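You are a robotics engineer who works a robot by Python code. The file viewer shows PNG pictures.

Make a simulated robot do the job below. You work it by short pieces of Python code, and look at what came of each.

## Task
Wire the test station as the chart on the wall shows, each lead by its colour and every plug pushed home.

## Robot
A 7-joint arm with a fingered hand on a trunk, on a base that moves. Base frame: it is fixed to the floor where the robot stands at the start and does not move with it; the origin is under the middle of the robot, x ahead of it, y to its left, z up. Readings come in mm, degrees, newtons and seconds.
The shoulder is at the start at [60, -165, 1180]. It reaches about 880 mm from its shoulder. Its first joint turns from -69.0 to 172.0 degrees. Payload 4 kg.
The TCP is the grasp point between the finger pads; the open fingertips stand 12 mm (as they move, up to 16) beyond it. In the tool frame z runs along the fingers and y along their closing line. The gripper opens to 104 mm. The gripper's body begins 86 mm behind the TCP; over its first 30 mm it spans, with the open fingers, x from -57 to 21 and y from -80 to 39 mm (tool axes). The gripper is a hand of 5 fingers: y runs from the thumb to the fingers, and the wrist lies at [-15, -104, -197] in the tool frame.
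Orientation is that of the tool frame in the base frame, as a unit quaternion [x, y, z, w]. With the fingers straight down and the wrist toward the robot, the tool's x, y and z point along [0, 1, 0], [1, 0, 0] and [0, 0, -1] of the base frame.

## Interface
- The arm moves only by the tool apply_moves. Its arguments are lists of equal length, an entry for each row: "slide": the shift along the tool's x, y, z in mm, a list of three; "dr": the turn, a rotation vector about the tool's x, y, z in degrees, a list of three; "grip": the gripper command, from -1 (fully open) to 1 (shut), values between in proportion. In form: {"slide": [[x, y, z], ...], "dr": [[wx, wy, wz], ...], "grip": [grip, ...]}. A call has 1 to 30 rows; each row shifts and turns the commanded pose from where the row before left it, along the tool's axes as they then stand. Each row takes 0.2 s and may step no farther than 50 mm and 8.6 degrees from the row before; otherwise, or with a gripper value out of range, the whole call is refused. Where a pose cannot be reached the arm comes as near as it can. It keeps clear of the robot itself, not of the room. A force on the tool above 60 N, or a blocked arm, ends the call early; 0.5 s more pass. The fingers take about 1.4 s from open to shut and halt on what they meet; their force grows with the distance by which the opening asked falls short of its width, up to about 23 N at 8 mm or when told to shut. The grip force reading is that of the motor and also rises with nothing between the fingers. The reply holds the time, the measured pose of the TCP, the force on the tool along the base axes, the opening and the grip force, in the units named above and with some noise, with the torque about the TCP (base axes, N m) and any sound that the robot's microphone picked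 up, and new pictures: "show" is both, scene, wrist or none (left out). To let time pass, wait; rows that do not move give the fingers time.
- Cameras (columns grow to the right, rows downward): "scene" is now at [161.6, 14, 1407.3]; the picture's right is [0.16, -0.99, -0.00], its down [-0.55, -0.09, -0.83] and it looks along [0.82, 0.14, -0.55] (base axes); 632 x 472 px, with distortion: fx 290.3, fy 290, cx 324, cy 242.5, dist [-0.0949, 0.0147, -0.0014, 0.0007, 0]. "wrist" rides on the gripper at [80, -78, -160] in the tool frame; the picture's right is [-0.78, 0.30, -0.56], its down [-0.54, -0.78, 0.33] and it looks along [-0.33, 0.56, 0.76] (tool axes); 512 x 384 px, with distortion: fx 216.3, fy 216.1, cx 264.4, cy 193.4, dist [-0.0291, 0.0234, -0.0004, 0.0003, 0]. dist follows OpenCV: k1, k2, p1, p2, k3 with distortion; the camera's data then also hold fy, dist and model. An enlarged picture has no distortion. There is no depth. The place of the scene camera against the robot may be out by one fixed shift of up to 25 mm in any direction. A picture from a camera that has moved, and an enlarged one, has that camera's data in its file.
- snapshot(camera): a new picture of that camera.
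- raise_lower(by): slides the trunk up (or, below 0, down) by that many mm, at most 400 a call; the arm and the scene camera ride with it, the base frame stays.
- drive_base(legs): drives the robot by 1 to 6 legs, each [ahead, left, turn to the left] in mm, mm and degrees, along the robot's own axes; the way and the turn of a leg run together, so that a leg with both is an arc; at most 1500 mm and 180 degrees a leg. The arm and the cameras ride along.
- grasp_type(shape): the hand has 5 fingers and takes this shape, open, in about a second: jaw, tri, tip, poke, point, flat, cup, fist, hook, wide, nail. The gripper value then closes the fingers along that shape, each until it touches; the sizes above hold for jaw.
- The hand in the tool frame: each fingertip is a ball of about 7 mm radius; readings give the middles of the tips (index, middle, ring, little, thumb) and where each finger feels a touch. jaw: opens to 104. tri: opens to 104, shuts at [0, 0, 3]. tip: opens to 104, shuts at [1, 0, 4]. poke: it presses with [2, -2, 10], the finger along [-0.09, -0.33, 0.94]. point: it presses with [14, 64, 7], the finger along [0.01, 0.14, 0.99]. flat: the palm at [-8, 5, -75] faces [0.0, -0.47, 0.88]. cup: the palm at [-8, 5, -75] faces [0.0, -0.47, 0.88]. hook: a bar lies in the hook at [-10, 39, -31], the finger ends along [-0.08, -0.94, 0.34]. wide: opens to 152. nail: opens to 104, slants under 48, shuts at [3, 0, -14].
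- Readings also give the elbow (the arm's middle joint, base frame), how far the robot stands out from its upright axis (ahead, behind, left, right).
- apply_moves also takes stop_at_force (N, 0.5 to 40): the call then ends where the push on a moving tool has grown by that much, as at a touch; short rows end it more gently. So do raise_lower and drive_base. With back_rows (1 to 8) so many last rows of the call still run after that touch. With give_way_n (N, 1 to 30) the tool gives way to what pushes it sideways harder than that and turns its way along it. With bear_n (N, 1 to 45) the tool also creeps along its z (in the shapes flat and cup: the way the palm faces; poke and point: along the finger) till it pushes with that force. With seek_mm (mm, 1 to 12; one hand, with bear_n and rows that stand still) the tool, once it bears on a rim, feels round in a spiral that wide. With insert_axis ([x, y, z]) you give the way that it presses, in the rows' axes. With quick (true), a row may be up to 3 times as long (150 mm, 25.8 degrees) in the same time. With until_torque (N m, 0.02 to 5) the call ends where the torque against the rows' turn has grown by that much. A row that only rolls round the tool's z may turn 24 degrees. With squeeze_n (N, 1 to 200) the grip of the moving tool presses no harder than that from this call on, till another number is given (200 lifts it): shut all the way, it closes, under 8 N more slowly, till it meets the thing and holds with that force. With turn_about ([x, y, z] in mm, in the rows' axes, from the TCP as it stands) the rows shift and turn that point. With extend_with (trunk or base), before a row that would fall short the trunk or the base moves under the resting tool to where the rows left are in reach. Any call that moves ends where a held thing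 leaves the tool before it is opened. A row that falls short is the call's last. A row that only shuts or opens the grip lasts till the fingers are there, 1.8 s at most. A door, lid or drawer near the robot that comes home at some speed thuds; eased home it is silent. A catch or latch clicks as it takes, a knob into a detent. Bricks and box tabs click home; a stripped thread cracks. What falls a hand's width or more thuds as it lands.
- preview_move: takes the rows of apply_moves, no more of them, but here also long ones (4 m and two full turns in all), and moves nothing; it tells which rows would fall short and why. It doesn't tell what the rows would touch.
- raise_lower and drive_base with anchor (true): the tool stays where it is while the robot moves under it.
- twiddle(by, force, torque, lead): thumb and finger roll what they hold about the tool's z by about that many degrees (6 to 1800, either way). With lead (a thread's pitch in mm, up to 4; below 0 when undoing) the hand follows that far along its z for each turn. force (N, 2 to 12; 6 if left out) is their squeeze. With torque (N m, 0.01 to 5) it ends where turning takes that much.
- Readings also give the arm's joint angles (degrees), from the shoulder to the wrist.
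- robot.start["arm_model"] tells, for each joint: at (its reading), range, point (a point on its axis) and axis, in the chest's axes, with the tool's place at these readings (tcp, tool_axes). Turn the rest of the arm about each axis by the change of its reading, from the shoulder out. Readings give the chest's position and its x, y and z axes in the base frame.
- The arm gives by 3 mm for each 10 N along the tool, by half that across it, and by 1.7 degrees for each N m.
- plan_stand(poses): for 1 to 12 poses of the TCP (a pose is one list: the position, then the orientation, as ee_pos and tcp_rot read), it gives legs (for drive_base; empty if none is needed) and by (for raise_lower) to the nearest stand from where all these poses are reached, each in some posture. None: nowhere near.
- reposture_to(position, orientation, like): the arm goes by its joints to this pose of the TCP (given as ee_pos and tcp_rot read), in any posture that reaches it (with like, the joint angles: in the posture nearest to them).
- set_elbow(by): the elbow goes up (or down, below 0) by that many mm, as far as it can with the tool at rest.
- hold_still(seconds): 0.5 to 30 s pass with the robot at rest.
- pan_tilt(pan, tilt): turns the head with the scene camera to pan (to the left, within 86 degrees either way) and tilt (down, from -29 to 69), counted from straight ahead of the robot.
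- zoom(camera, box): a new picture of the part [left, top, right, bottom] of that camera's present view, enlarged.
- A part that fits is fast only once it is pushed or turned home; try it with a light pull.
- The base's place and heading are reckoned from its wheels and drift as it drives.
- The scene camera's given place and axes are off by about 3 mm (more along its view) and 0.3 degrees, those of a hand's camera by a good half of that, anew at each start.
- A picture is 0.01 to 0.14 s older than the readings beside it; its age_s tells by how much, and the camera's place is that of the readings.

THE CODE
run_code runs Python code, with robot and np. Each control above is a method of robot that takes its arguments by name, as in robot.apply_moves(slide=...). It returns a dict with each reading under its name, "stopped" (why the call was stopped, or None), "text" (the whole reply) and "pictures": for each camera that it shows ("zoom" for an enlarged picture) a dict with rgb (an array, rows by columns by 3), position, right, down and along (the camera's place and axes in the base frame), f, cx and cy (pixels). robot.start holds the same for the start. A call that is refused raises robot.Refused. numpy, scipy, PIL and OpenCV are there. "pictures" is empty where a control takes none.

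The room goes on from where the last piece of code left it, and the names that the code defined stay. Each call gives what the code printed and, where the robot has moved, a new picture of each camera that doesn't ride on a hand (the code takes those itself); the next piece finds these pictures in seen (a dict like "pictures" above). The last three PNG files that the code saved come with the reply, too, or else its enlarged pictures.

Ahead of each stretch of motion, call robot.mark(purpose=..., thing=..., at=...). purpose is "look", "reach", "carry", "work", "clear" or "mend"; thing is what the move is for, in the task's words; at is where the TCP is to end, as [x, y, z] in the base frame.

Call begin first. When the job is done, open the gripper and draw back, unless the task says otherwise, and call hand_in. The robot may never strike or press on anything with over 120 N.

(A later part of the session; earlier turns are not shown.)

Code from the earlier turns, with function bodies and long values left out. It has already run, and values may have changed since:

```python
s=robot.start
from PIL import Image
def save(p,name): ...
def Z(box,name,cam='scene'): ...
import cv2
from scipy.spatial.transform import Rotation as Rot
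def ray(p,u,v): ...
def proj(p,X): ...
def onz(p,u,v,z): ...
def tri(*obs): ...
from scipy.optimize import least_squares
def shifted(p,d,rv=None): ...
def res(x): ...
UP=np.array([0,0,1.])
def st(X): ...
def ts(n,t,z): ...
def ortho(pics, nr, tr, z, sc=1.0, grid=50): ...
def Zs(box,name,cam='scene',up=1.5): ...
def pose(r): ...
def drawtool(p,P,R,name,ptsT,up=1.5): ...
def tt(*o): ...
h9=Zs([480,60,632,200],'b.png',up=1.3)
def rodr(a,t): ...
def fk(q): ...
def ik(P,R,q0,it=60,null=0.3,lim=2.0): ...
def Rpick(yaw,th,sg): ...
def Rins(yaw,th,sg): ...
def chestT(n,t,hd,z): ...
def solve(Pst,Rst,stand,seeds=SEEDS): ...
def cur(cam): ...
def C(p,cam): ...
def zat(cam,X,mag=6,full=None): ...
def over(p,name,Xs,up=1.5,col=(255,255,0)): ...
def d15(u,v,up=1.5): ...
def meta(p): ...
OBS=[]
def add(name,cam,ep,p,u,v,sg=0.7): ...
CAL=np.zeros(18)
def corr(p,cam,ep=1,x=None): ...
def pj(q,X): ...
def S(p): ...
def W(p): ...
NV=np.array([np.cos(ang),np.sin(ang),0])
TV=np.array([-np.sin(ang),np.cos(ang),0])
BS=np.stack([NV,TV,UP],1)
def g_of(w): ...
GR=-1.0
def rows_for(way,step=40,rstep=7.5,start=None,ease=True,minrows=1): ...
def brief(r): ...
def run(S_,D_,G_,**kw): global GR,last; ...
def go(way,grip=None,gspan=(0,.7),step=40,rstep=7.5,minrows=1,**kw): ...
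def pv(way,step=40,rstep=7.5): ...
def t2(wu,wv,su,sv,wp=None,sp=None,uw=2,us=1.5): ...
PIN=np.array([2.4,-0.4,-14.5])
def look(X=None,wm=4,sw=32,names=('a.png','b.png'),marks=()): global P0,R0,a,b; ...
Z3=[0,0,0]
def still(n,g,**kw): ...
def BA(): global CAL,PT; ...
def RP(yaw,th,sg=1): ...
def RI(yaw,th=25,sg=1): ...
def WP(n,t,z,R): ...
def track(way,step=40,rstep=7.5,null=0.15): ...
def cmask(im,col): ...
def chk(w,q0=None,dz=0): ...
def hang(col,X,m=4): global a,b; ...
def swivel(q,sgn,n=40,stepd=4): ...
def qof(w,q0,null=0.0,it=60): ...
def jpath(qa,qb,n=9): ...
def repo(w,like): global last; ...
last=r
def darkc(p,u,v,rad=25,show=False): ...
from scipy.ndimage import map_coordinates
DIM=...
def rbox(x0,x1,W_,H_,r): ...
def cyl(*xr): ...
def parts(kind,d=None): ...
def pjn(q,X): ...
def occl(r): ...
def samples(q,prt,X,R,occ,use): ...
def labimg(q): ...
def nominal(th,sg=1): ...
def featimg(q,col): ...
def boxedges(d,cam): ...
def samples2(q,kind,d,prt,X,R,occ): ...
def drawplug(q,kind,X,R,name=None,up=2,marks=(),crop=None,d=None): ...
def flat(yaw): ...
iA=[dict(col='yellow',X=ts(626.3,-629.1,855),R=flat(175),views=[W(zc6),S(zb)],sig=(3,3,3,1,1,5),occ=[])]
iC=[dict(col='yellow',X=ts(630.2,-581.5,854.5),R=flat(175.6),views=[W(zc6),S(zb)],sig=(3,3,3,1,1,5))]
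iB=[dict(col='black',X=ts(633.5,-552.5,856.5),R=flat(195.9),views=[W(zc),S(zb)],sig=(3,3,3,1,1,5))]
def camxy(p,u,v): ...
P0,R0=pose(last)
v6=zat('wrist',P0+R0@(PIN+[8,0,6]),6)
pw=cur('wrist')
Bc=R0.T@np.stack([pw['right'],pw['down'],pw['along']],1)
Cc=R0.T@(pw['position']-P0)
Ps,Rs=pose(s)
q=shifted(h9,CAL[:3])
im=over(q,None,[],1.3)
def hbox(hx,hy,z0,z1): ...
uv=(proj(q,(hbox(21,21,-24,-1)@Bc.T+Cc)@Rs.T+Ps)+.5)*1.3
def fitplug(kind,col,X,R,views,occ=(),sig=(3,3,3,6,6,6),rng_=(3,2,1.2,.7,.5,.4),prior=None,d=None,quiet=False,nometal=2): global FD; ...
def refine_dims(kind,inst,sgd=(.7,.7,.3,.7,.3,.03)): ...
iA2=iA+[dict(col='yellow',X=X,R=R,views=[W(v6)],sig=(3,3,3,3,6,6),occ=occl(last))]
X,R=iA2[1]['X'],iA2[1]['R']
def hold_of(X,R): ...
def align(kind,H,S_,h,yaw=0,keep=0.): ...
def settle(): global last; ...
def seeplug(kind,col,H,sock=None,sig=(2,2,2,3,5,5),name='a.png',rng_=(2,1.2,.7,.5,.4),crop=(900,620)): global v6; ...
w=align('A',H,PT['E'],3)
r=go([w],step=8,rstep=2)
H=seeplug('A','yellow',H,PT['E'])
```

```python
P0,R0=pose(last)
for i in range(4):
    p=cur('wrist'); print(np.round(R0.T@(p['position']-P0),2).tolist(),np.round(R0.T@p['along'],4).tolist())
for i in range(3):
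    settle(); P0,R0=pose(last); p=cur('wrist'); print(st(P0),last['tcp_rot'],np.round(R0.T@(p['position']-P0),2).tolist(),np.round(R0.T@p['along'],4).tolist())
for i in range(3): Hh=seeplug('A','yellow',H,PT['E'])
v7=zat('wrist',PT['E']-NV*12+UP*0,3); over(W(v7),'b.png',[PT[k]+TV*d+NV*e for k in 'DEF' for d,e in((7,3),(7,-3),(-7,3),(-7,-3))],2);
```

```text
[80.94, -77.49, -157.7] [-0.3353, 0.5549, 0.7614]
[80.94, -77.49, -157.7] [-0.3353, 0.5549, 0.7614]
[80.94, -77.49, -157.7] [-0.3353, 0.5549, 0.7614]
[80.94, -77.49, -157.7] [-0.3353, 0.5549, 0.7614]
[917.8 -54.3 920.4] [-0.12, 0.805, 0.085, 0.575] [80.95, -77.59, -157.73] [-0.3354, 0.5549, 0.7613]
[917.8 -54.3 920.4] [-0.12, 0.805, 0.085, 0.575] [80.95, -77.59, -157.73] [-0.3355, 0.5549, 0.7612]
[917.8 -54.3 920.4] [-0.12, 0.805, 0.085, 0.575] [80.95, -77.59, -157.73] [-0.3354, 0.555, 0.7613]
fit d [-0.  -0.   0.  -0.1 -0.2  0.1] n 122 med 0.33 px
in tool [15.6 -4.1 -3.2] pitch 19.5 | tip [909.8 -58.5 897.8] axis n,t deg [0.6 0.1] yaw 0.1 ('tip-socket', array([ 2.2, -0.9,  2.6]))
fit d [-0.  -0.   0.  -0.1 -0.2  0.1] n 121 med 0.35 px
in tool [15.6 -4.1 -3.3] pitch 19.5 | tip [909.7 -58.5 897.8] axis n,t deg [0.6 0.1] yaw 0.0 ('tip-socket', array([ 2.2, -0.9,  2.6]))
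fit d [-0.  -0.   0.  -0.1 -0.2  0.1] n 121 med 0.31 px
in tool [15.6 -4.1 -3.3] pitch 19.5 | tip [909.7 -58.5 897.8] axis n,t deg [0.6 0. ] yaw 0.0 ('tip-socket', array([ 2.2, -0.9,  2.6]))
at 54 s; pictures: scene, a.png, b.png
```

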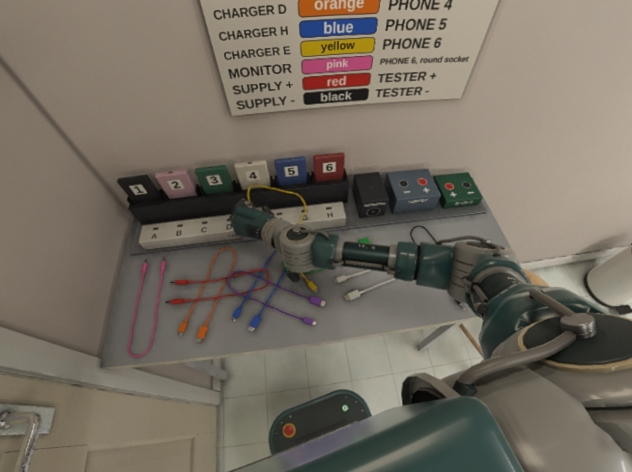

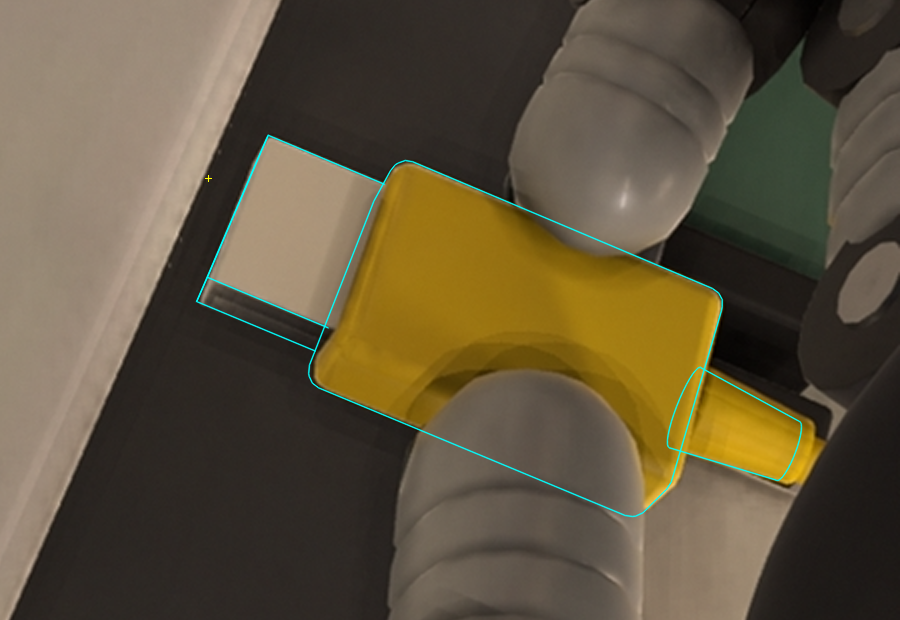

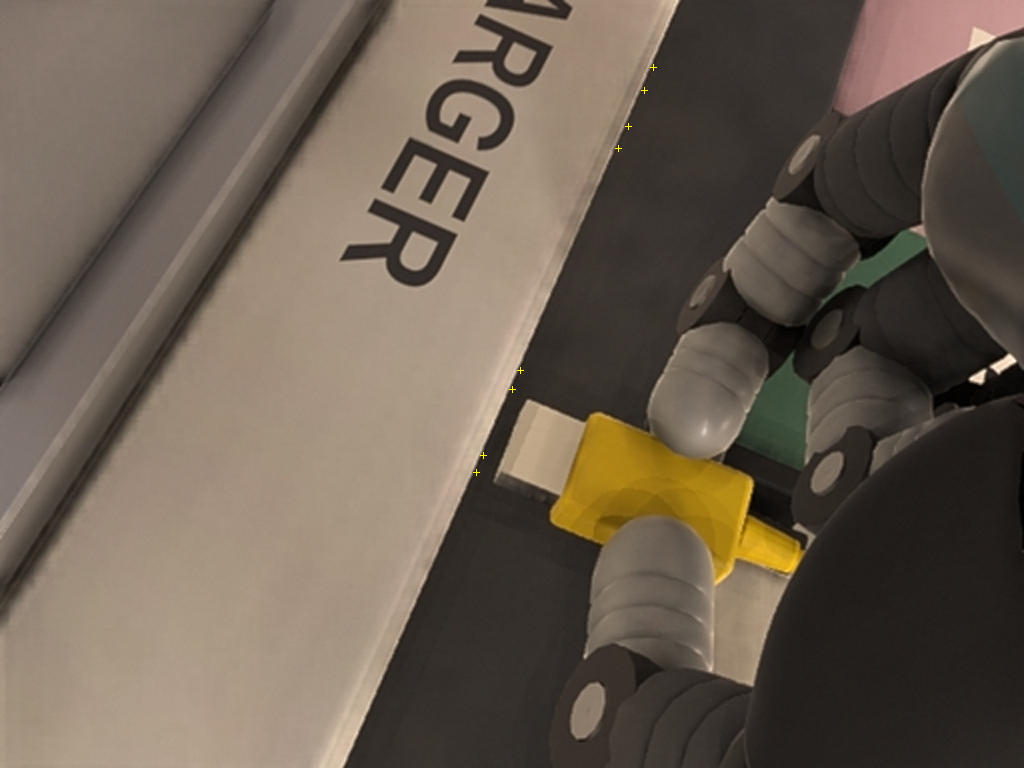

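```python
ZT=851.3
CC=np.array([80,-78,-160.]); BC=Rot.from_matrix(np.array([[-0.777,0.294,-0.557],[-0.533,-0.777,0.333],[-0.3354,0.555,0.7613]]).T).as_matrix()
def rpose(r): return np.array(r['ee_pos'],float), Rot.from_quat(r['tcp_rot']).as_matrix()
def cpose(p):
    R=Rot.from_matrix(np.stack([p['right'],p['down'],p['along']],1)).as_matrix()@BC.T; return np.array(p['position'])-R@CC,R
def pose(r):
    if r is last: return cpose(cur('wrist'))
    return rpose(r)
Pc,Rc_=pose(last); Pr,Rr=rpose(last); print(st(Pc-Pr),np.degrees(Rot.from_matrix(Rc_@Rr.T).as_rotvec()))
H=(R0.T@(P0+R0@H[0]-Pc),H[1]); H=seeplug('A','yellow',H,PT['E'])
def rel(dv,n=1,grip=None,**kw):
    R=rpose(last)[1]; d=R.T@(BS@np.array(dv,float))/n
    return run([d]*n,[Z3]*n,[GR if grip is None else grip]*n,**kw)
robot.mark(purpose='work',thing='yellow lead, charger plug into E',at=(Pc-UP*12).tolist())
R=rpose(last)[1]; rows=[R.T@(BS@np.array(d)) for d in [(-1.9,.95,-.8)]+[(0,0,-1.)]*8]
r=run(rows,[Z3]*9,[1]*9,stop_at_force=3); print(r['ft_torque'])
H2=seeplug('A','yellow',H,PT['E'])
```

```text
[ 1.9  0.3 -1.5] [-0.1 -0.1 -0. ]
fit d [-0.   0.1  0.3 -0.1  0.1 -0. ] n 97 med 0.29 px
in tool [14.6 -4.3 -5.2] pitch 19.3 | tip [910.1 -58.4 897.8] axis n,t deg [ 0.4 -0.2] yaw 0.1 ('tip-socket', array([ 2.5, -0.8,  2.6]))
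t 56.4 tcp [917.3 -53.6 913.7] F [-0.8 -2.  -0.5] w 9.6 ff 15.0 q [32, 33, -67, 96, -32, -30, 1] stopped stopped in row 9: the force on the tool changed by as much as was asked; the commanded pose now lies on the row's line, as far along as the tool got
   | touch: [[-0.4, 6.4, -8.9], -, -, -, [0.3, -9.7, -10.5]]
   | joints allow a turn about the tool's z of: [20.0, -220.0]
   | stopped in row 9: the force on the tool changed by as much as was asked; the commanded pose now lies on the row's line, as far along as the tool got
[0.01, -0.02, -0.02]
fit d [-1.5  0.4  1.2 -0.8  1.4  2.1] n 91 med 0.22 px
in tool [12.8 -3.9 -4.6] pitch 17.8 | tip [908.7 -57.3 894.3] axis n,t deg [-1.1  1.9] yaw 0.8 ('tip-socket', array([ 1.1,  0.3, -1. ]))
at 56 s; pictures: scene, a.png
```

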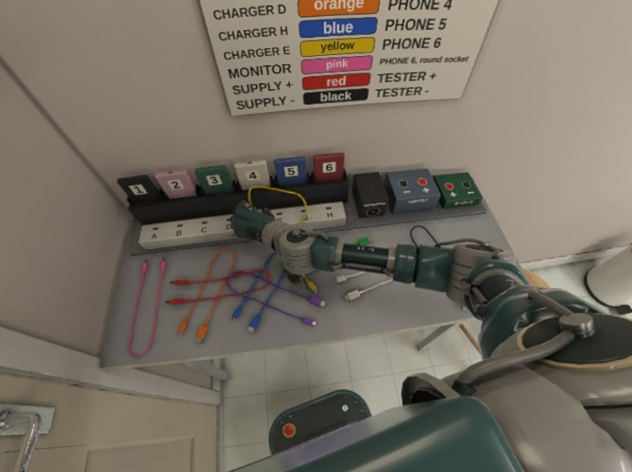

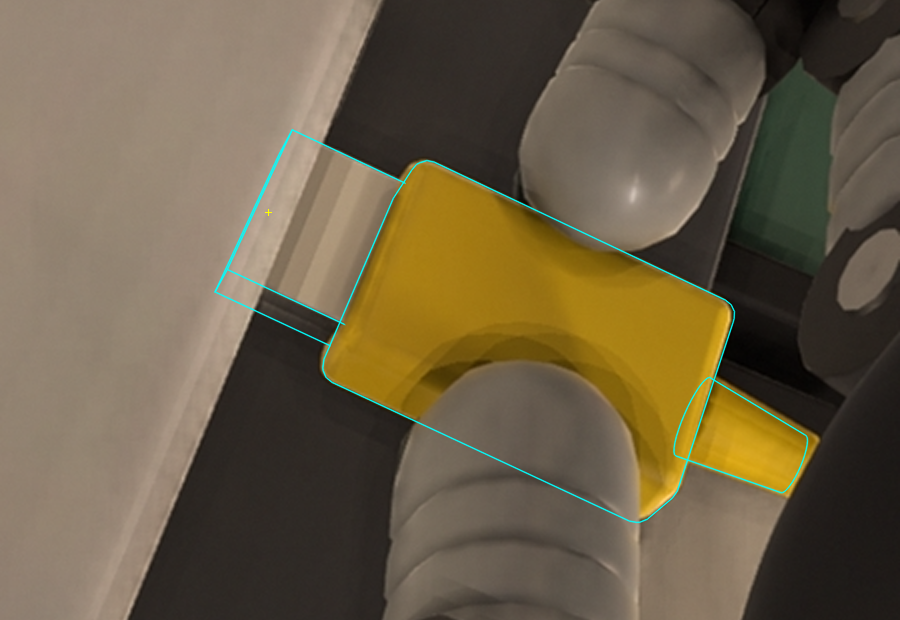

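```python
def seek(bn=10,mm=2,n=3):
    R=rpose(last)[1]; return still(n,1.0,bear_n=bn,seek_mm=mm,insert_axis=(R.T@-UP).tolist())
r=seek(10,2); print(r['ft_torque'])
H2=seeplug('A','yellow',H2,PT['E'],rng_=(3,2,1.2,.7,.5,.4))
```

```text
t 64.5 tcp [914.8 -55.4 903.7] F [-0.9 -0.   0.2] w 8.5 ff 20.0 q [32, 33, -67, 96, -30, -30, 0] stopped stopped in row 3: it sank and bears again, or is held from two sides; the commanded pose is now the measured one
   | mean force: [-0.76, -1.52, 5.91]
   | touch: [[1.4, 6.6, -8.4], -, -, -, [2.8, -10.0, -7.1]]
   | joints allow a turn about the tool's z of: [20.0, -220.0]
   | the tool went since the first touch: [-1.6, -1.6, -7.8]
   | heard: snap
   | stopped in row 3: it sank and bears again, or is held from two sides; the commanded pose is now the measured one
[0.0, 0.01, 0.03]
fit d [-3.  -0.8  0.6 -0.1  2.2  1.5] n 30 med 0.25 px
in tool [ 9.7 -4.8 -4.9] pitch 15.7 | tip [906.  -59.8 887.6] axis n,t deg [-5.   3.2] yaw 0.5 ('tip-socket', array([-1.6, -2.2, -7.7]))
at 65 s; pictures: scene, a.png
```

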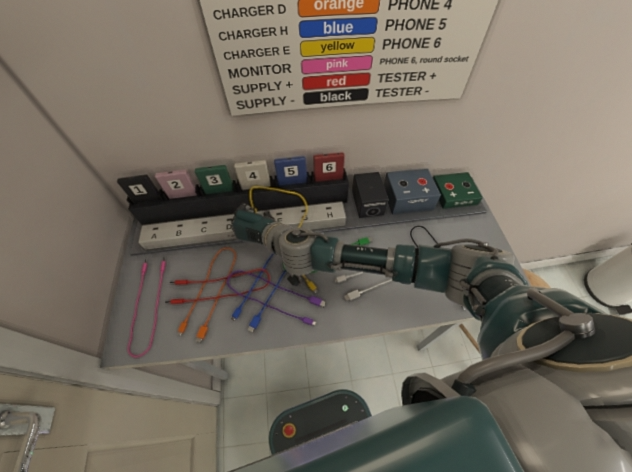

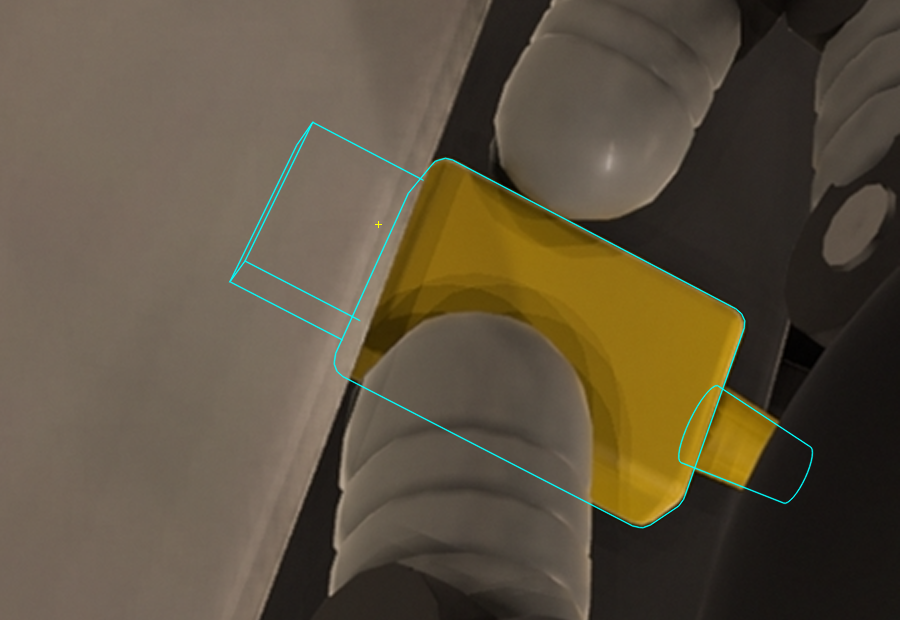

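```python
r=rel((0,0,3.5),5,stop_at_force=2.5); r=settle(); brief(r)
H3=seeplug('A','yellow',H2,PT['E'])
```

```text
t 65.6 tcp [914.1 -55.2 903.6] F [-1.8  0.3 -3. ] w 8.4 ff 12.0 q [31, 33, -67, 96, -30, -30, 1] stopped stopped in row 3: the force on the tool changed by as much as was asked; the commanded pose now lies on the row's line, as far along as the tool got
   | touch: [[-1.3, 6.2, -7.5], -, -, -, [0.6, -9.6, -7.5]]
   | joints allow a turn about the tool's z of: [20.0, -220.0]
   | stopped in row 3: the force on the tool changed by as much as was asked; the commanded pose now lies on the row's line, as far along as the tool got
t 66.1 tcp [914.1 -54.6 904.2] F [-1.9 -2.  -2.7] w 8.6 ff 15.0 q [31, 33, -67, 96, -30, -30, 1] stopped None
   | mean force: [-0.83, -0.38, -2.65]
   | touch: [[0.2, 5.9, -9.0], -, -, -, [0.1, -9.3, -6.8]]
fit d [-0.6 -0.2  0.1  0.2 -2.8 -2.2] n 30 med 0.24 px
in tool [ 9.1 -5.1 -5. ] pitch 18.5 | tip [906.  -59.6 888.5] axis n,t deg [-2.   1.1] yaw 0.5 ('tip-socket', array([-1.6, -2. , -6.7]))
at 66 s; pictures: scene, a.png
```

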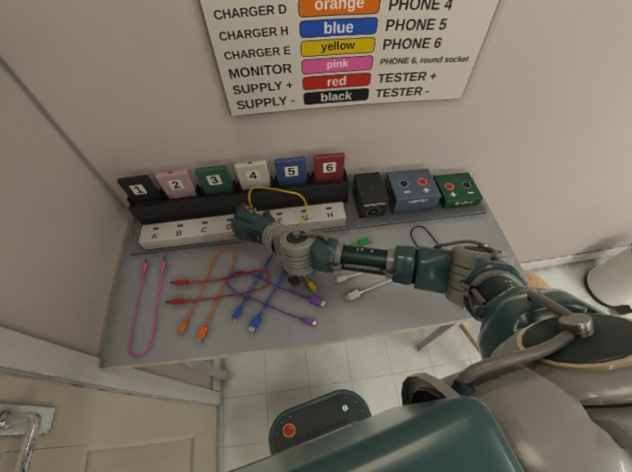

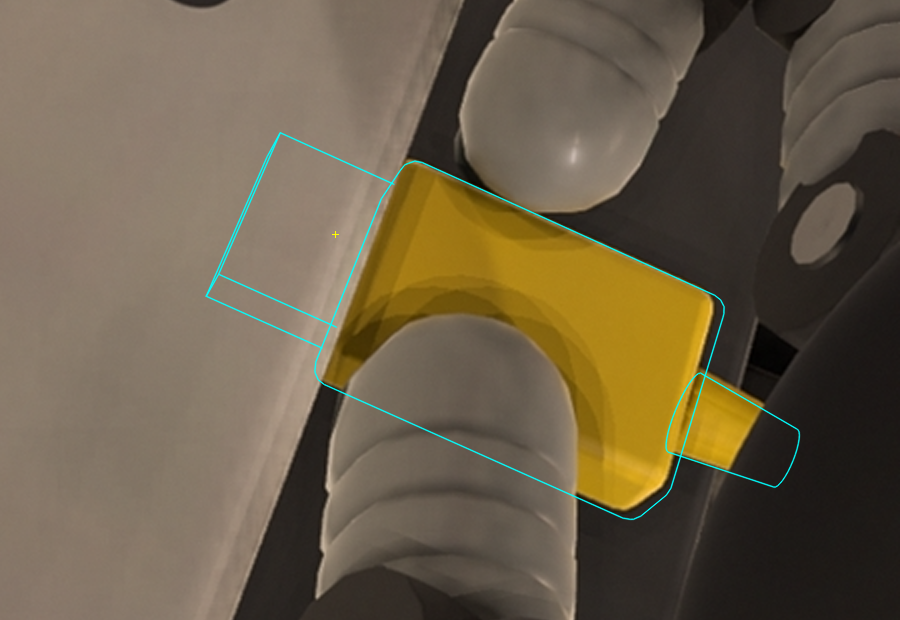

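```python
def top(n,t,half=45,sc=6,z=None,extra=None,name='a.png',mag=6):
    z=ZT+5 if z is None else z
    p=zat('scene',ts(n,t,z),mag); o=ortho([S(p)],(n-half,n+half),(t-half*1.3,t+half*1.3),z,sc,10 if half<70 else 20); Image.fromarray(o).save(name); return p
p=top(720,-180); save(zat('scene',ts(820,-130,900),3),'b.png')
```

```text
at 66 s; pictures: a.png, b.png
```

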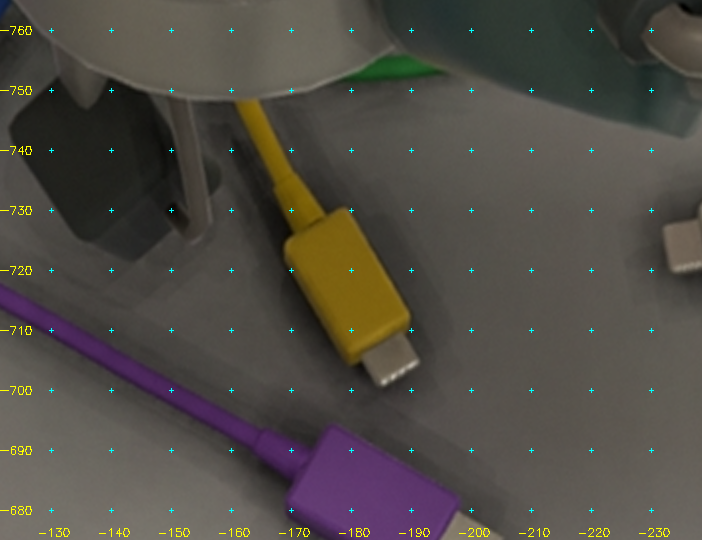

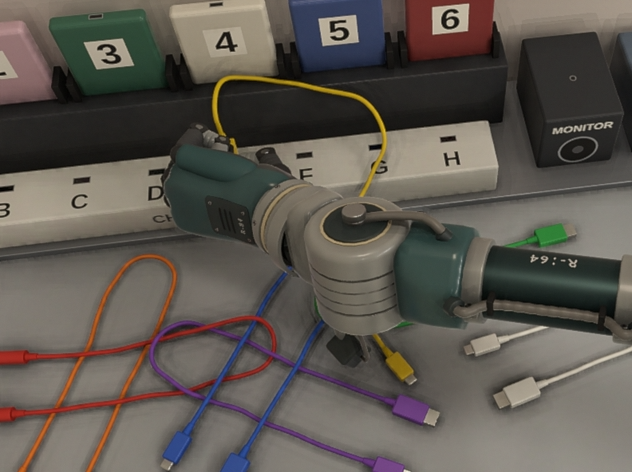

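```python
def fit_table(kind,col,n,t,yaw,views=None,name='a.png',occ=(),sig=(3,3,.4,1,1.5,6),rng_=(3,2,1.2,.7,.5,.4),z=None):
    X0=ts(n,t,ZT+DIM[kind]['H']/2 if z is None else z); R0_=flat(yaw); c=X0-R0_[:,0]*8
    vs=[C(zat(cam,c,6),cam) for cam in (views or ['scene'])]
    X,R=fitplug(kind,col,X0,R0_,vs,occ,sig=sig,rng_=rng_)
    Image.fromarray(np.hstack([drawplug(q,kind,X,R,up=2.5 if q['rgb'].shape[1]>600 else 1.6,crop=(440,440) if q['rgb'].shape[1]>600 else (600,440)) for q in vs])).save(name)
    A=BS.T@R; yw=np.degrees(np.arctan2(A[1,0],A[0,0]))%360; print(col,kind,st(X),'yaw %.1f pitch %.1f roll %.1f'%(yw,np.degrees(A[2,0]),np.degrees(A[2,1])))
    return (*st(X)[:2],yw)
BACK={'A':16.5,'C':13.5,'B':17,'J':15}
def pickpose(kind,f,th,h=0,sg=1):
    n,t,yw=f; a_=np.array([np.cos(np.radians(yw)),np.sin(np.radians(yw))]); p=np.array([n,t])-a_*BACK[kind]*1.0-a_*0.0
    return WP(p[0],p[1],ZT+7.3+h,RP(yw,th,sg))
fC=fit_table('C','yellow',708,-185,211)
def away(d=28,up=6):
    P,R=pose(last); z=R[:,2].copy(); z[2]=0; z/=np.linalg.norm(z); return (P-z*d+UP*up,R)
w1=away(); way=[w1,WP(815,-90,975,RP(186,-52)),WP(745,-150,965,RP(202,-8)),pickpose('C',fC,20,35)]
pv(way)
```

```text
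fit d [-0.3  0.2  0.   0.3  2.1 -0.2] n 120 med 0.25 px
yellow C [ 708.3 -185.   854.6] yaw 210.8 pitch -2.1 roll 0.3
14 rows: every row is in reach
fingertips at the last pose, as now bent (base frame): [[732.0, 37.0, 894.0], [761.0, 50.0, 932.0], [774.0, 61.0, 932.0], [783.0, 69.0, 933.0], [751.0, 21.0, 894.0]]
at 66 s; pictures: scene, a.png
```

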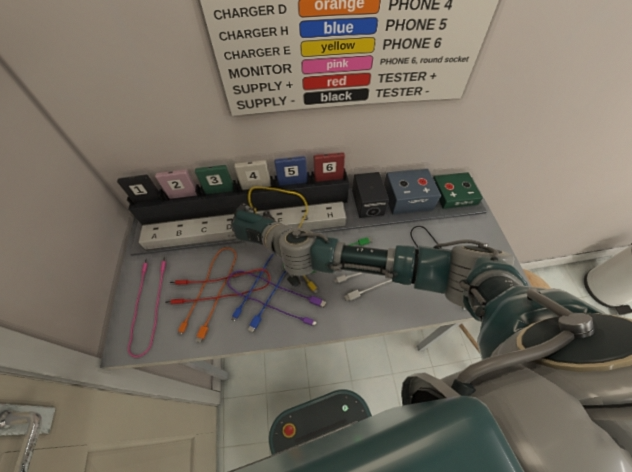

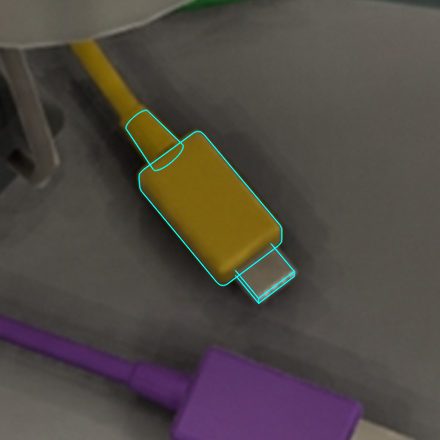

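```python
robot.mark(purpose='clear',thing='yellow lead, charger plug',at=way[1][0].tolist())
r=still(1,g_of(27))
r=go([away(28,8),way[1]],step=25,rstep=6); settle()
q=W(zat('wrist',PT['E']+UP*12,6))
Rup=np.stack([-UP,TV,np.cross(-UP,TV)],1)
X,R=fitplug('A','yellow',PT['E']+UP*.5,Rup,[q],sig=(2,1,1,3,3,3),use=None) if False else fitplug('A','yellow',PT['E']+UP*.5,Rup,[q],sig=(2,1,1,3,3,3),nometal=99)
drawplug(q,'A',X,R,'a.png',marks=[PT['E']],crop=(800,600)); print(st(X-PT['E']),(BS.T@R)[:,0]*57.3)
save(zat('scene',PT['E']+UP*12,6),'b.png')
```

```text
t 67.7 tcp [914.4 -54.9 904.1] F [-0.2 -0.2 -0.1] w 26.0 ff 0.1 q [31, 33, -67, 96, -30, -30, 1] stopped None
   | mean force: [-0.3, -0.12, -0.53]
   | joints allow a turn about the tool's z of: [20.0, -220.0]
t 69.2 tcp [827.4 -86.7 967.5] F [-0.   0.6  0.1] w 26.0 ff 0.0 q [44, 49, -75, 122, 8, -41, -10] stopped None
   | joints allow a turn about the tool's z of: [130.0, -230.0]
   rows 5 err [-0.3  1.6 -0.4] [-0.  -0.1 -0.2]
fit d [-0.8  0.1  0.8 -0.3  3.1 -0.4] n 117 med 0.32 px
[0.8 0.1 1.3] [ -3.1  -0.5 -57.2]
at 70 s; pictures: scene, a.png, b.png
```

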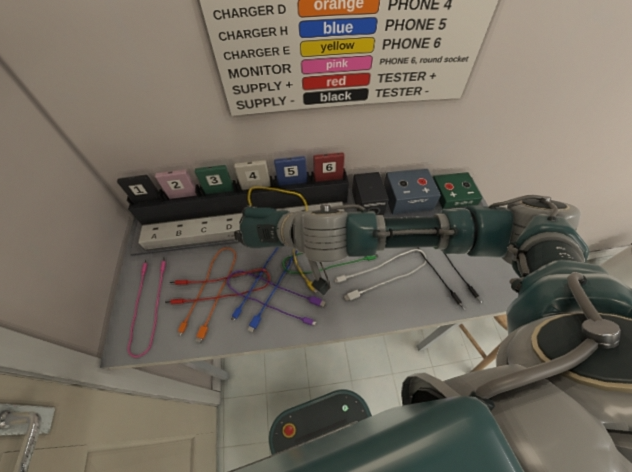

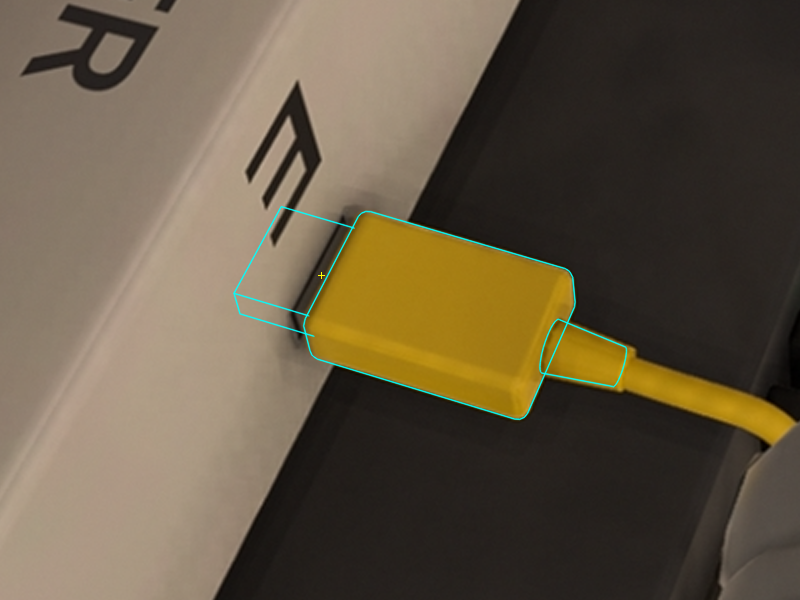

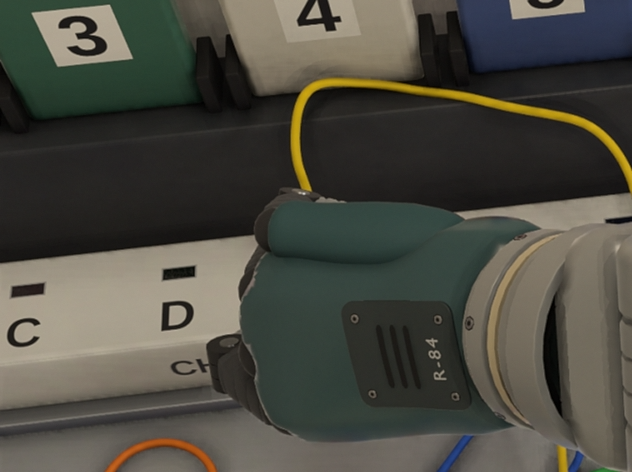

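```python
robot.mark(purpose='reach',thing='yellow lead, phone plug',at=pickpose('C',fC,20)[0].tolist())
r=go(way[2:],grip=g_of(24),step=30,rstep=7); settle()
fC=fit_table('C','yellow',*fC,views=['wrist'],occ=occl(last))
print(last['fingertips'])
```

```text
t 72.3 tcp [ 718.  -180.2  881. ] F [-0.4 -0.1  1.2] w 24.7 ff 0.0 q [65, 44, -95, 90, 116, -69, -68] stopped None
   | joints allow a turn about the tool's z of: [210.0, -120.0]
   rows 11 err [ 0.6 -1.   1.8] [0.1 0.4 0.4]
fit d [-2.7  0.7 -0.1  0.6  0.8  1.2] n 75 med 0.67 px
yellow C [ 711.  -184.2  854.5] yaw 212.1 pitch -0.8 roll 0.6
[[1.9, 18.6, -14.5], [-8.8, -3.8, -47.3], [-25.4, -6.9, -55.1], [-36.3, -7.6, -62.6], [2.1, -19.7, -14.4]]
at 73 s; pictures: scene, a.png
```

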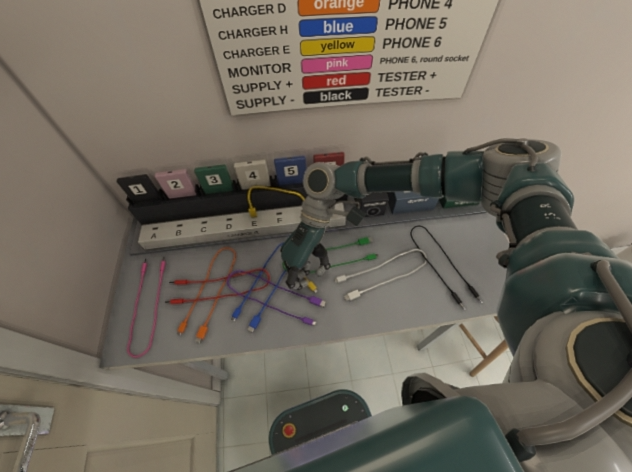

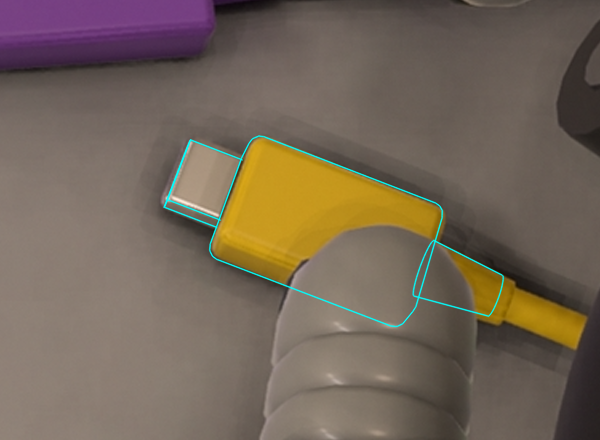

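```python
PIN=np.array([2.4,-2.6,-14.5])
def descend(kind,f,th,sg=1,fast=6):
    r=go([pickpose(kind,f,th,fast,sg)],step=14)
    w=pickpose(kind,f,th,-4,sg); r=go([w],step=1.6,stop_at_force=3)
    P,R=pose(last); print('pin',st(P+R@PIN))
def grab(sq=8):
    r=still(2,1.0,squeeze_n=sq,bear_n=3); print(r['fingertips'])
def lift(h=30,sq=20):
    P,R=pose(last); return go([(P+UP*h,R)],step=8,squeeze_n=sq)
def H0(kind,th,sg=1):
    Rt=nominal(th,sg); return (PIN+[0,-.6,0]+Rt[:,0]*BACK[kind]+np.array([-sg*np.sin(np.radians(th)),0,np.cos(np.radians(th))])*(7.5-DIM[kind]['H']/2),Rt)
descend('C',fC,20); grab()
H=seeplug('C','yellow',H0('C',20),rng_=(3,2,1.2,.7,.5,.4),name='b.png',crop=(700,500))
robot.mark(purpose='carry',thing='yellow lead, phone plug',at=(PT['P6']+UP*20).tolist())
lift(25); settle()
H=seeplug('C','yellow',H,name='c.png',crop=(700,500))
P,R=pose(last); fs=cur('scene'); u,v=proj(S(fs),P+R@PIN)[0]; b=robot.zoom(camera='scene',box=[u-26,v-20,u+26,v+20])['pictures']['zoom']; drawplug(S(b),'C',P+R@H[0],R@H[1],'a.png',up=1);
```

```text
t 73.7 tcp [ 719.  -176.7  848.8] F [-1.  -0.8  0.2] w 24.7 ff 0.1 q [62, 41, -96, 86, 114, -68, -71] stopped None
   | joints allow a turn about the tool's z of: [210.0, -120.0]
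   rows 3 err [ 0.2 -0.4 -1.3] [-0.  -0.2 -0.3]
t 75.4 tcp [ 718.7 -175.5  844.5] F [-0.7 -0.6  2.5] w 23.6 ff 0.0 q [62, 40, -96, 85, 114, -68, -72] stopped stopped in row 6: the force on the tool changed by as much as was asked; the commanded pose now lies on the row's line, as far along as the tool got
   | touch: [[-2.0, 14.8, -8.1], -, -, -, [-1.9, -22.1, -6.6]]
   | joints allow a turn about the tool's z of: [210.0, -120.0]
   | stopped in row 6: the force on the tool changed by as much as was asked; the commanded pose now lies on the row's line, as far along as the tool got
   rows 6 err [-0.1  0.8  4.3] [ 0.  -0.2  0.1]
pin [ 722.4 -176.2  858.9]
t 76.3 tcp [ 718.9 -175.1  844.3] F [0.  1.1 4.7] w 9.7 ff 2.1 q [62, 40, -96, 84, 114, -68, -72] stopped None
   | mean force: [-0.08, 0.43, 2.75]
   | touch: [[0.5, 9.8, -10.2], -, -, -, [1.3, -9.9, -10.9]]
   | joints allow a turn about the tool's z of: [210.0, -120.0]
[[4.4, 11.3, -12.8], [-8.8, -3.8, -47.3], [-25.4, -6.9, -55.1], [-36.3, -7.6, -62.6], [3.3, -13.4, -14.7]]
fit d [ 1.6 -0.8 -0.8  2.7 -2.4  1.8] n 88 med 0.59 px
in tool [15.4 -4.  -6.5] pitch 22.5 | tip [ 705.4 -188.5  854.9] axis n,t deg [-49.3 -29.1] yaw 29.0 
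t 78.1 tcp [ 719.1 -175.6  868.3] F [-0.2 -1.   1.2] w 5.9 ff 9.0 q [63, 42, -94, 88, 114, -69, -69] stopped None
   | touch: [[0.3, 5.5, -9.2], -, -, -, [1.6, -8.0, -11.5]]
   | joints allow a turn about the tool's z of: [210.0, -120.0]
   rows 4 err [ 0.5 -0.  -0.5] [-0.  -0.1 -0. ]
fit d [ 0.1 -0.3  0.5  2.   1.  -0.8] n 80 med 0.63 px
in tool [15.3 -4.4 -6.1] pitch 21.4 | tip [ 706.1 -189.   878.9] axis n,t deg [-49.  -29.7] yaw 29.5
at 79 s; pictures: scene, b.png, c.png, a.png
```

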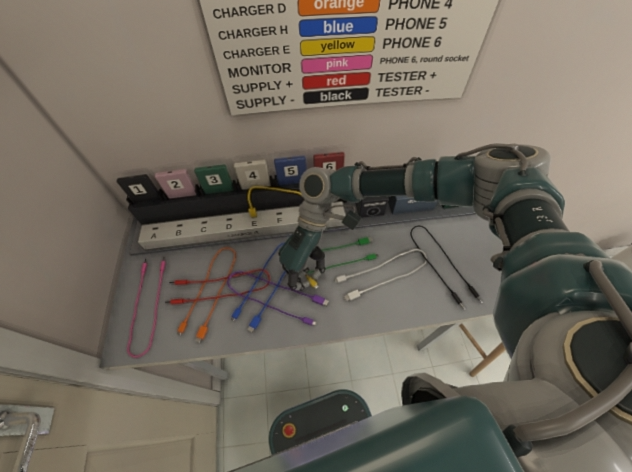

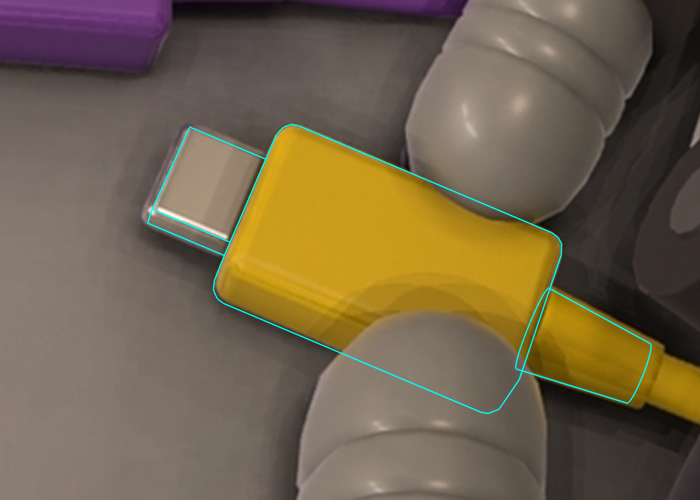

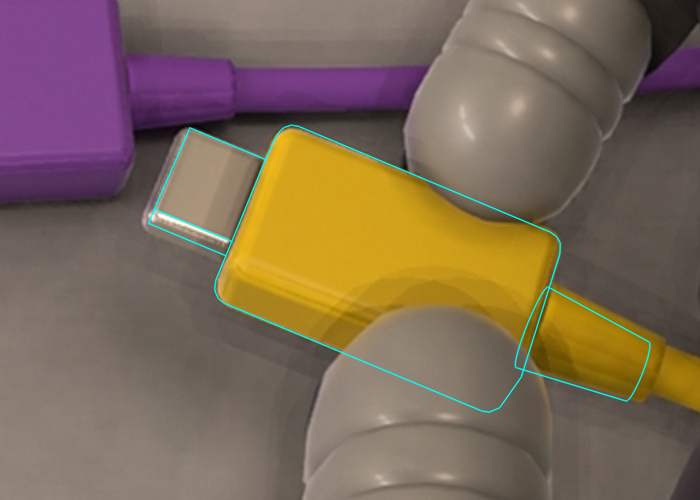

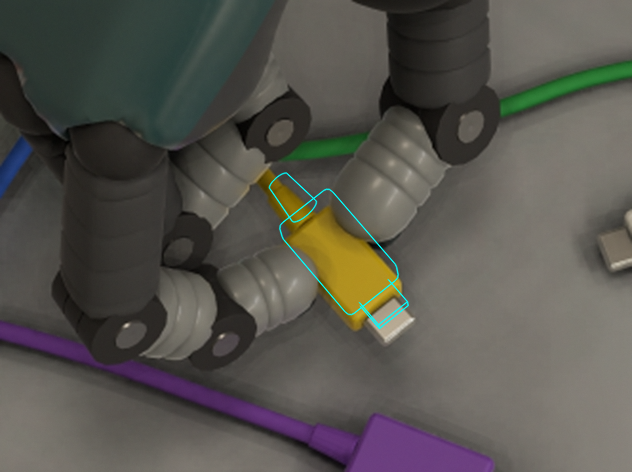

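```python
DIM['C']=dict(L=21.7,W=12.4,H=6.5,l=6.4,w=8.0,h=2.2)
def tie(nm,kind,col,X,R,pics,occ=()):
    for cam,p in pics:
        q=C(p,cam); Xf,Rf=fitplug(kind,col,X,R,[q],occ,sig=(3,3,3,1,1,2),nometal=99,rng_=(4,3,2,1.2,.7,.5),prior=lambda X_,R_:np.array([(X_-X)@q['along']/.5]))
        c=Xf-Rf[:,0]*DIM[kind]['L']/2; u,v=pj(q,c); add(nm,cam,1,p,u,v,1.5*q['f']/1500); print(cam,st(c))
tie('t1','C','yellow',P+R@H[0],R@H[1],[('wrist',v6),('scene',b)],occl(last))
way=[WP(750,-190,975,RP(203,0)),WP(860,-228,1090,RP(187,-48))]
pv(way+[WP(965,-247,1070,RI(0,21))])
r=go(way,step=32,rstep=6.5); settle()
v1=zat('wrist',(PT['P6']+PT['P5'])/2-TV*15,3.5); over(W(v1),'a.png',PT.values(),2);
```

```text
fit d [-0.1 -0.1  0.  -0.1 -0.  -1. ] n 46 med 0.33 px
wrist [ 720.3 -180.2  879.3]
fit d [ 2.6  1.1  1.3 -0.4 -0.1 -1.1] n 50 med 0.33 px
scene [ 717.5 -180.7  877.8]
13 rows: every row is in reach
fingertips at the last pose, as now bent (base frame): [[994.0, 45.0, 1068.0], [960.0, 23.0, 1096.0], [961.0, 20.0, 1113.0], [961.0, 19.0, 1126.0], [999.0, 22.0, 1070.0]]
t 81.5 tcp [ 871.5 -224.3 1081.4] F [-0.4 -0.3  0.4] w 5.9 ff 9.0 q [69, 76, -81, 125, 61, -28, -40] stopped None
   | touch: [[1.0, 4.4, -10.5], -, -, -, [1.3, -8.0, -11.0]]
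   | joints allow a turn about the tool's z of: [10.0, -220.0]
   rows 12 err [-0.4 -0.4 -0.7] [-0.2 -0.  -0.1]
at 82 s; pictures: scene, a.png
```

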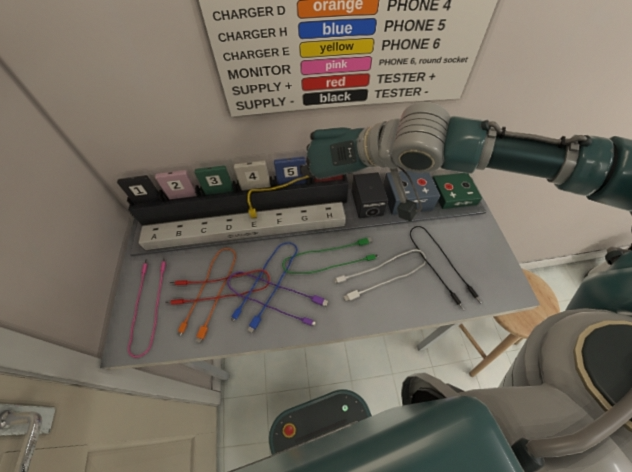

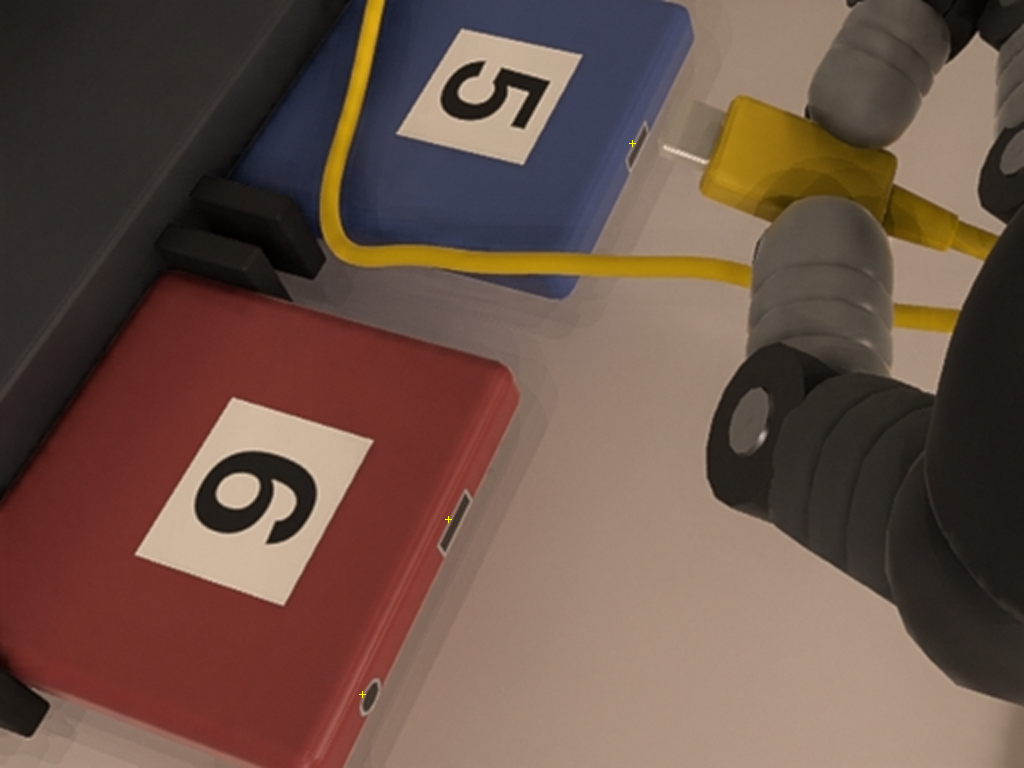

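```python
for k,u,v in [('P6',455,523),('P6r',371,697),('P5',638,146)]: add(k,'wrist',1,v1,*d15(u,v,2),1.0)
r=go([WP(966,-247,1075,RI(0,21))],step=25,rstep=6); settle()
v2=zat('wrist',PT['P6']+UP*10,3); over(W(v2),'b.png',PT.values(),2)
H=seeplug('C','yellow',H,crop=(700,500))
save(zat('scene',PT['P5'],3),'c.png')
```

```text
t 83.8 tcp [ 981.5 -243.7 1071.8] F [-0.4 -0.7 -0.7] w 5.3 ff 8.8 q [48, 66, -64, 110, 16, -16, -20] stopped None
   | touch: [[1.2, 4.2, -9.2], -, -, -, [2.0, -8.5, -10.5]]
   | joints allow a turn about the tool's z of: [90.0, -220.0]
   rows 5 err [ 1.1  0.7 -0.2] [-0.   0.   0.3]
fit d [-0.1  1.5  2.7  2.   3.4  0.6] n 89 med 0.43 px
in tool [14.1 -3.1 -3.5] pitch 18.0 | tip [ 972.8 -246.5 1053.5] axis n,t deg [-3.  2.] yaw -6.4
at 84 s; pictures: scene, b.png, a.png, c.png
```

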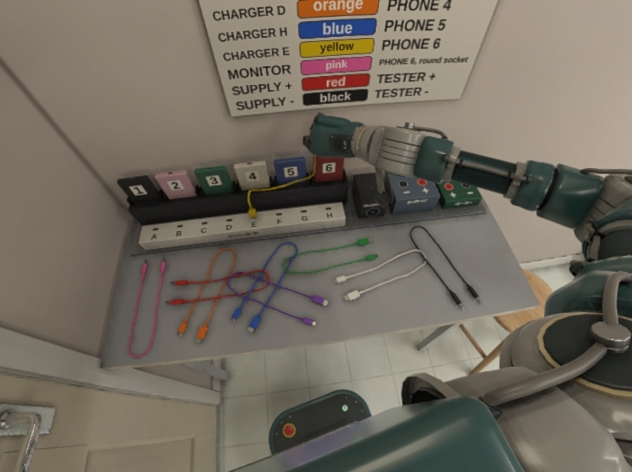

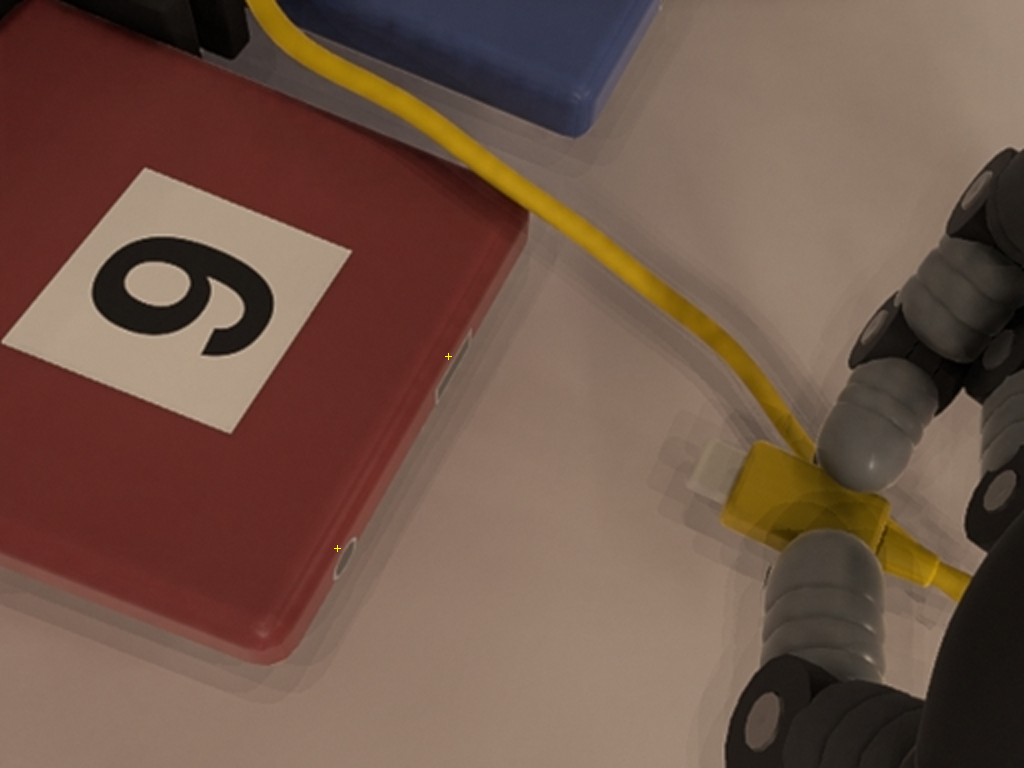

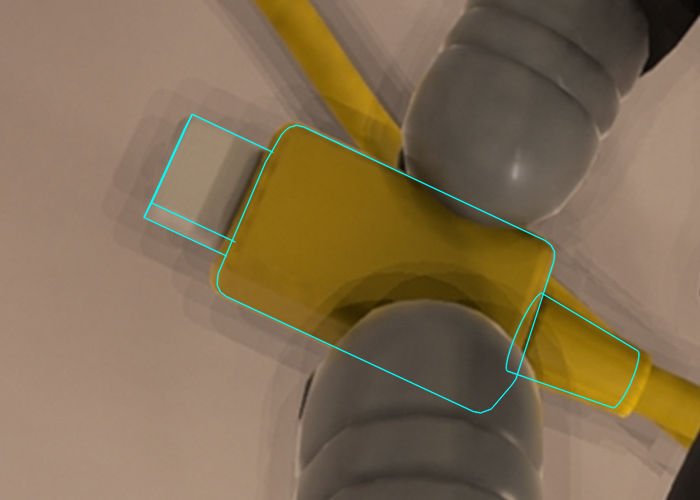

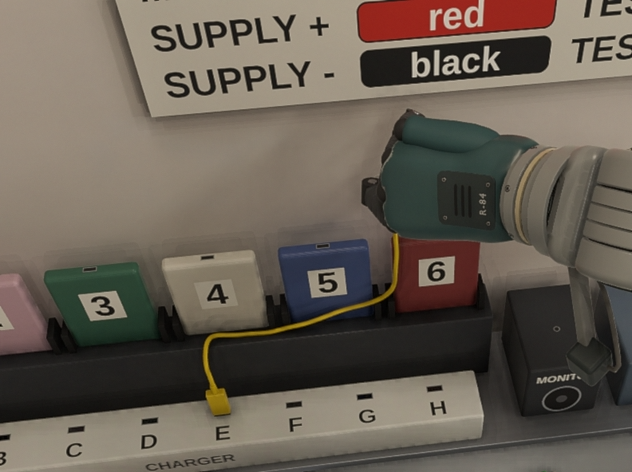

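```python
for k,u,v in [('P6',453.5,367),('P6r',346,559)]: add(k,'wrist',1,v2,*d15(u,v,2),1.0)
f=BA()
for k in PT: print(k,st(PT[k]),end='; ')
print()
for o in OBS[-7:]: print(o[0],pj(corr(o[3],o[1],o[2]),PT[o[0]])-o[4:6])
def loc(k,n=2): 
    X,e=tri(*[(W(o[3]),o[4],o[5]) for o in OBS if o[0]==k and o[1]=='wrist'][-n:]); return X,e
for k in ('P6','P6r'): X,e=loc(k); print(k,st(X),e)
for k in ('E',): X,e=loc(k); print(k,st(X),e)
```

```text
cal [-7.35, 2.06, -11.42, -1.99, -0.95, -2.03, 0.08, 0.2, 0.18, -2.26, 2.49, -0.46, 0.32, 0.03, 0.1, 4.09, -2.14, -0.37]
rms 0.6025304807515273 max 2.373597033624435 pt sd [0.6 0.7 0.6] last [-0.2  0.4 -0.4 -1.  -0.  -0.3 -0.3 -0.2]
A [907.8 194.6 894.4]; B [907.8 131.8 894.2]; C [907.9  69.1 894. ]; D [907.8   6.  894.1]; E [907.8 -57.  894. ]; F [ 907.9 -120.1  893.9]; G [ 907.5 -183.2  894.8]; H [ 907.7 -246.   894.5]; M [ 934.5 -360.1  925.6]; P1 [ 969.3  204.8 1015.4]; P2 [ 969.6  112.9 1015.1]; P3 [ 969.8   20.9 1015. ]; P4 [ 970.  -71. 1015.]; P5 [ 969.6 -163.2 1015.3]; P6 [ 969.6 -247.3 1015.5]; P6r [ 969.7 -277.4 1015.6]; S+ [ 941.8 -501.3  920.1]; S- [ 941.5 -449.   920.6]; T+ [ 941.5 -589.1  890.4]; T- [ 941.2 -640.9  890.6]; bkt [ 617.9 -557.   856.7]; h1 [ 615.5 -623.7  905.4]; h2 [ 614.6 -635.2  905.6]; t1 [ 718.5 -179.1  875.9]; yat [ 616.2 -628.5  856.6]; yct [ 623.1 -580.9  854.3]; yct2 [ 623.3 -575.3  853.7]; 
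t1 [-0.6  0. ]
t1 [-5.7 -3.1]
P6 [-1.  -0.4]
P6r [-1.2  0.3]
P5 [-1.4 -0.6]
P6 [-0.2 -2.4]
P6r [-0.7 -2.1]
P6 [ 971.2 -247.1 1015.4] [0.2, 0.2]
P6r [ 970.7 -277.3 1015.6] [0.3, 0.3]
E [907.3 -57.1 893.9] [0.1, 0.1]
at 84 s; pictures: none, as the robot has not moved
```

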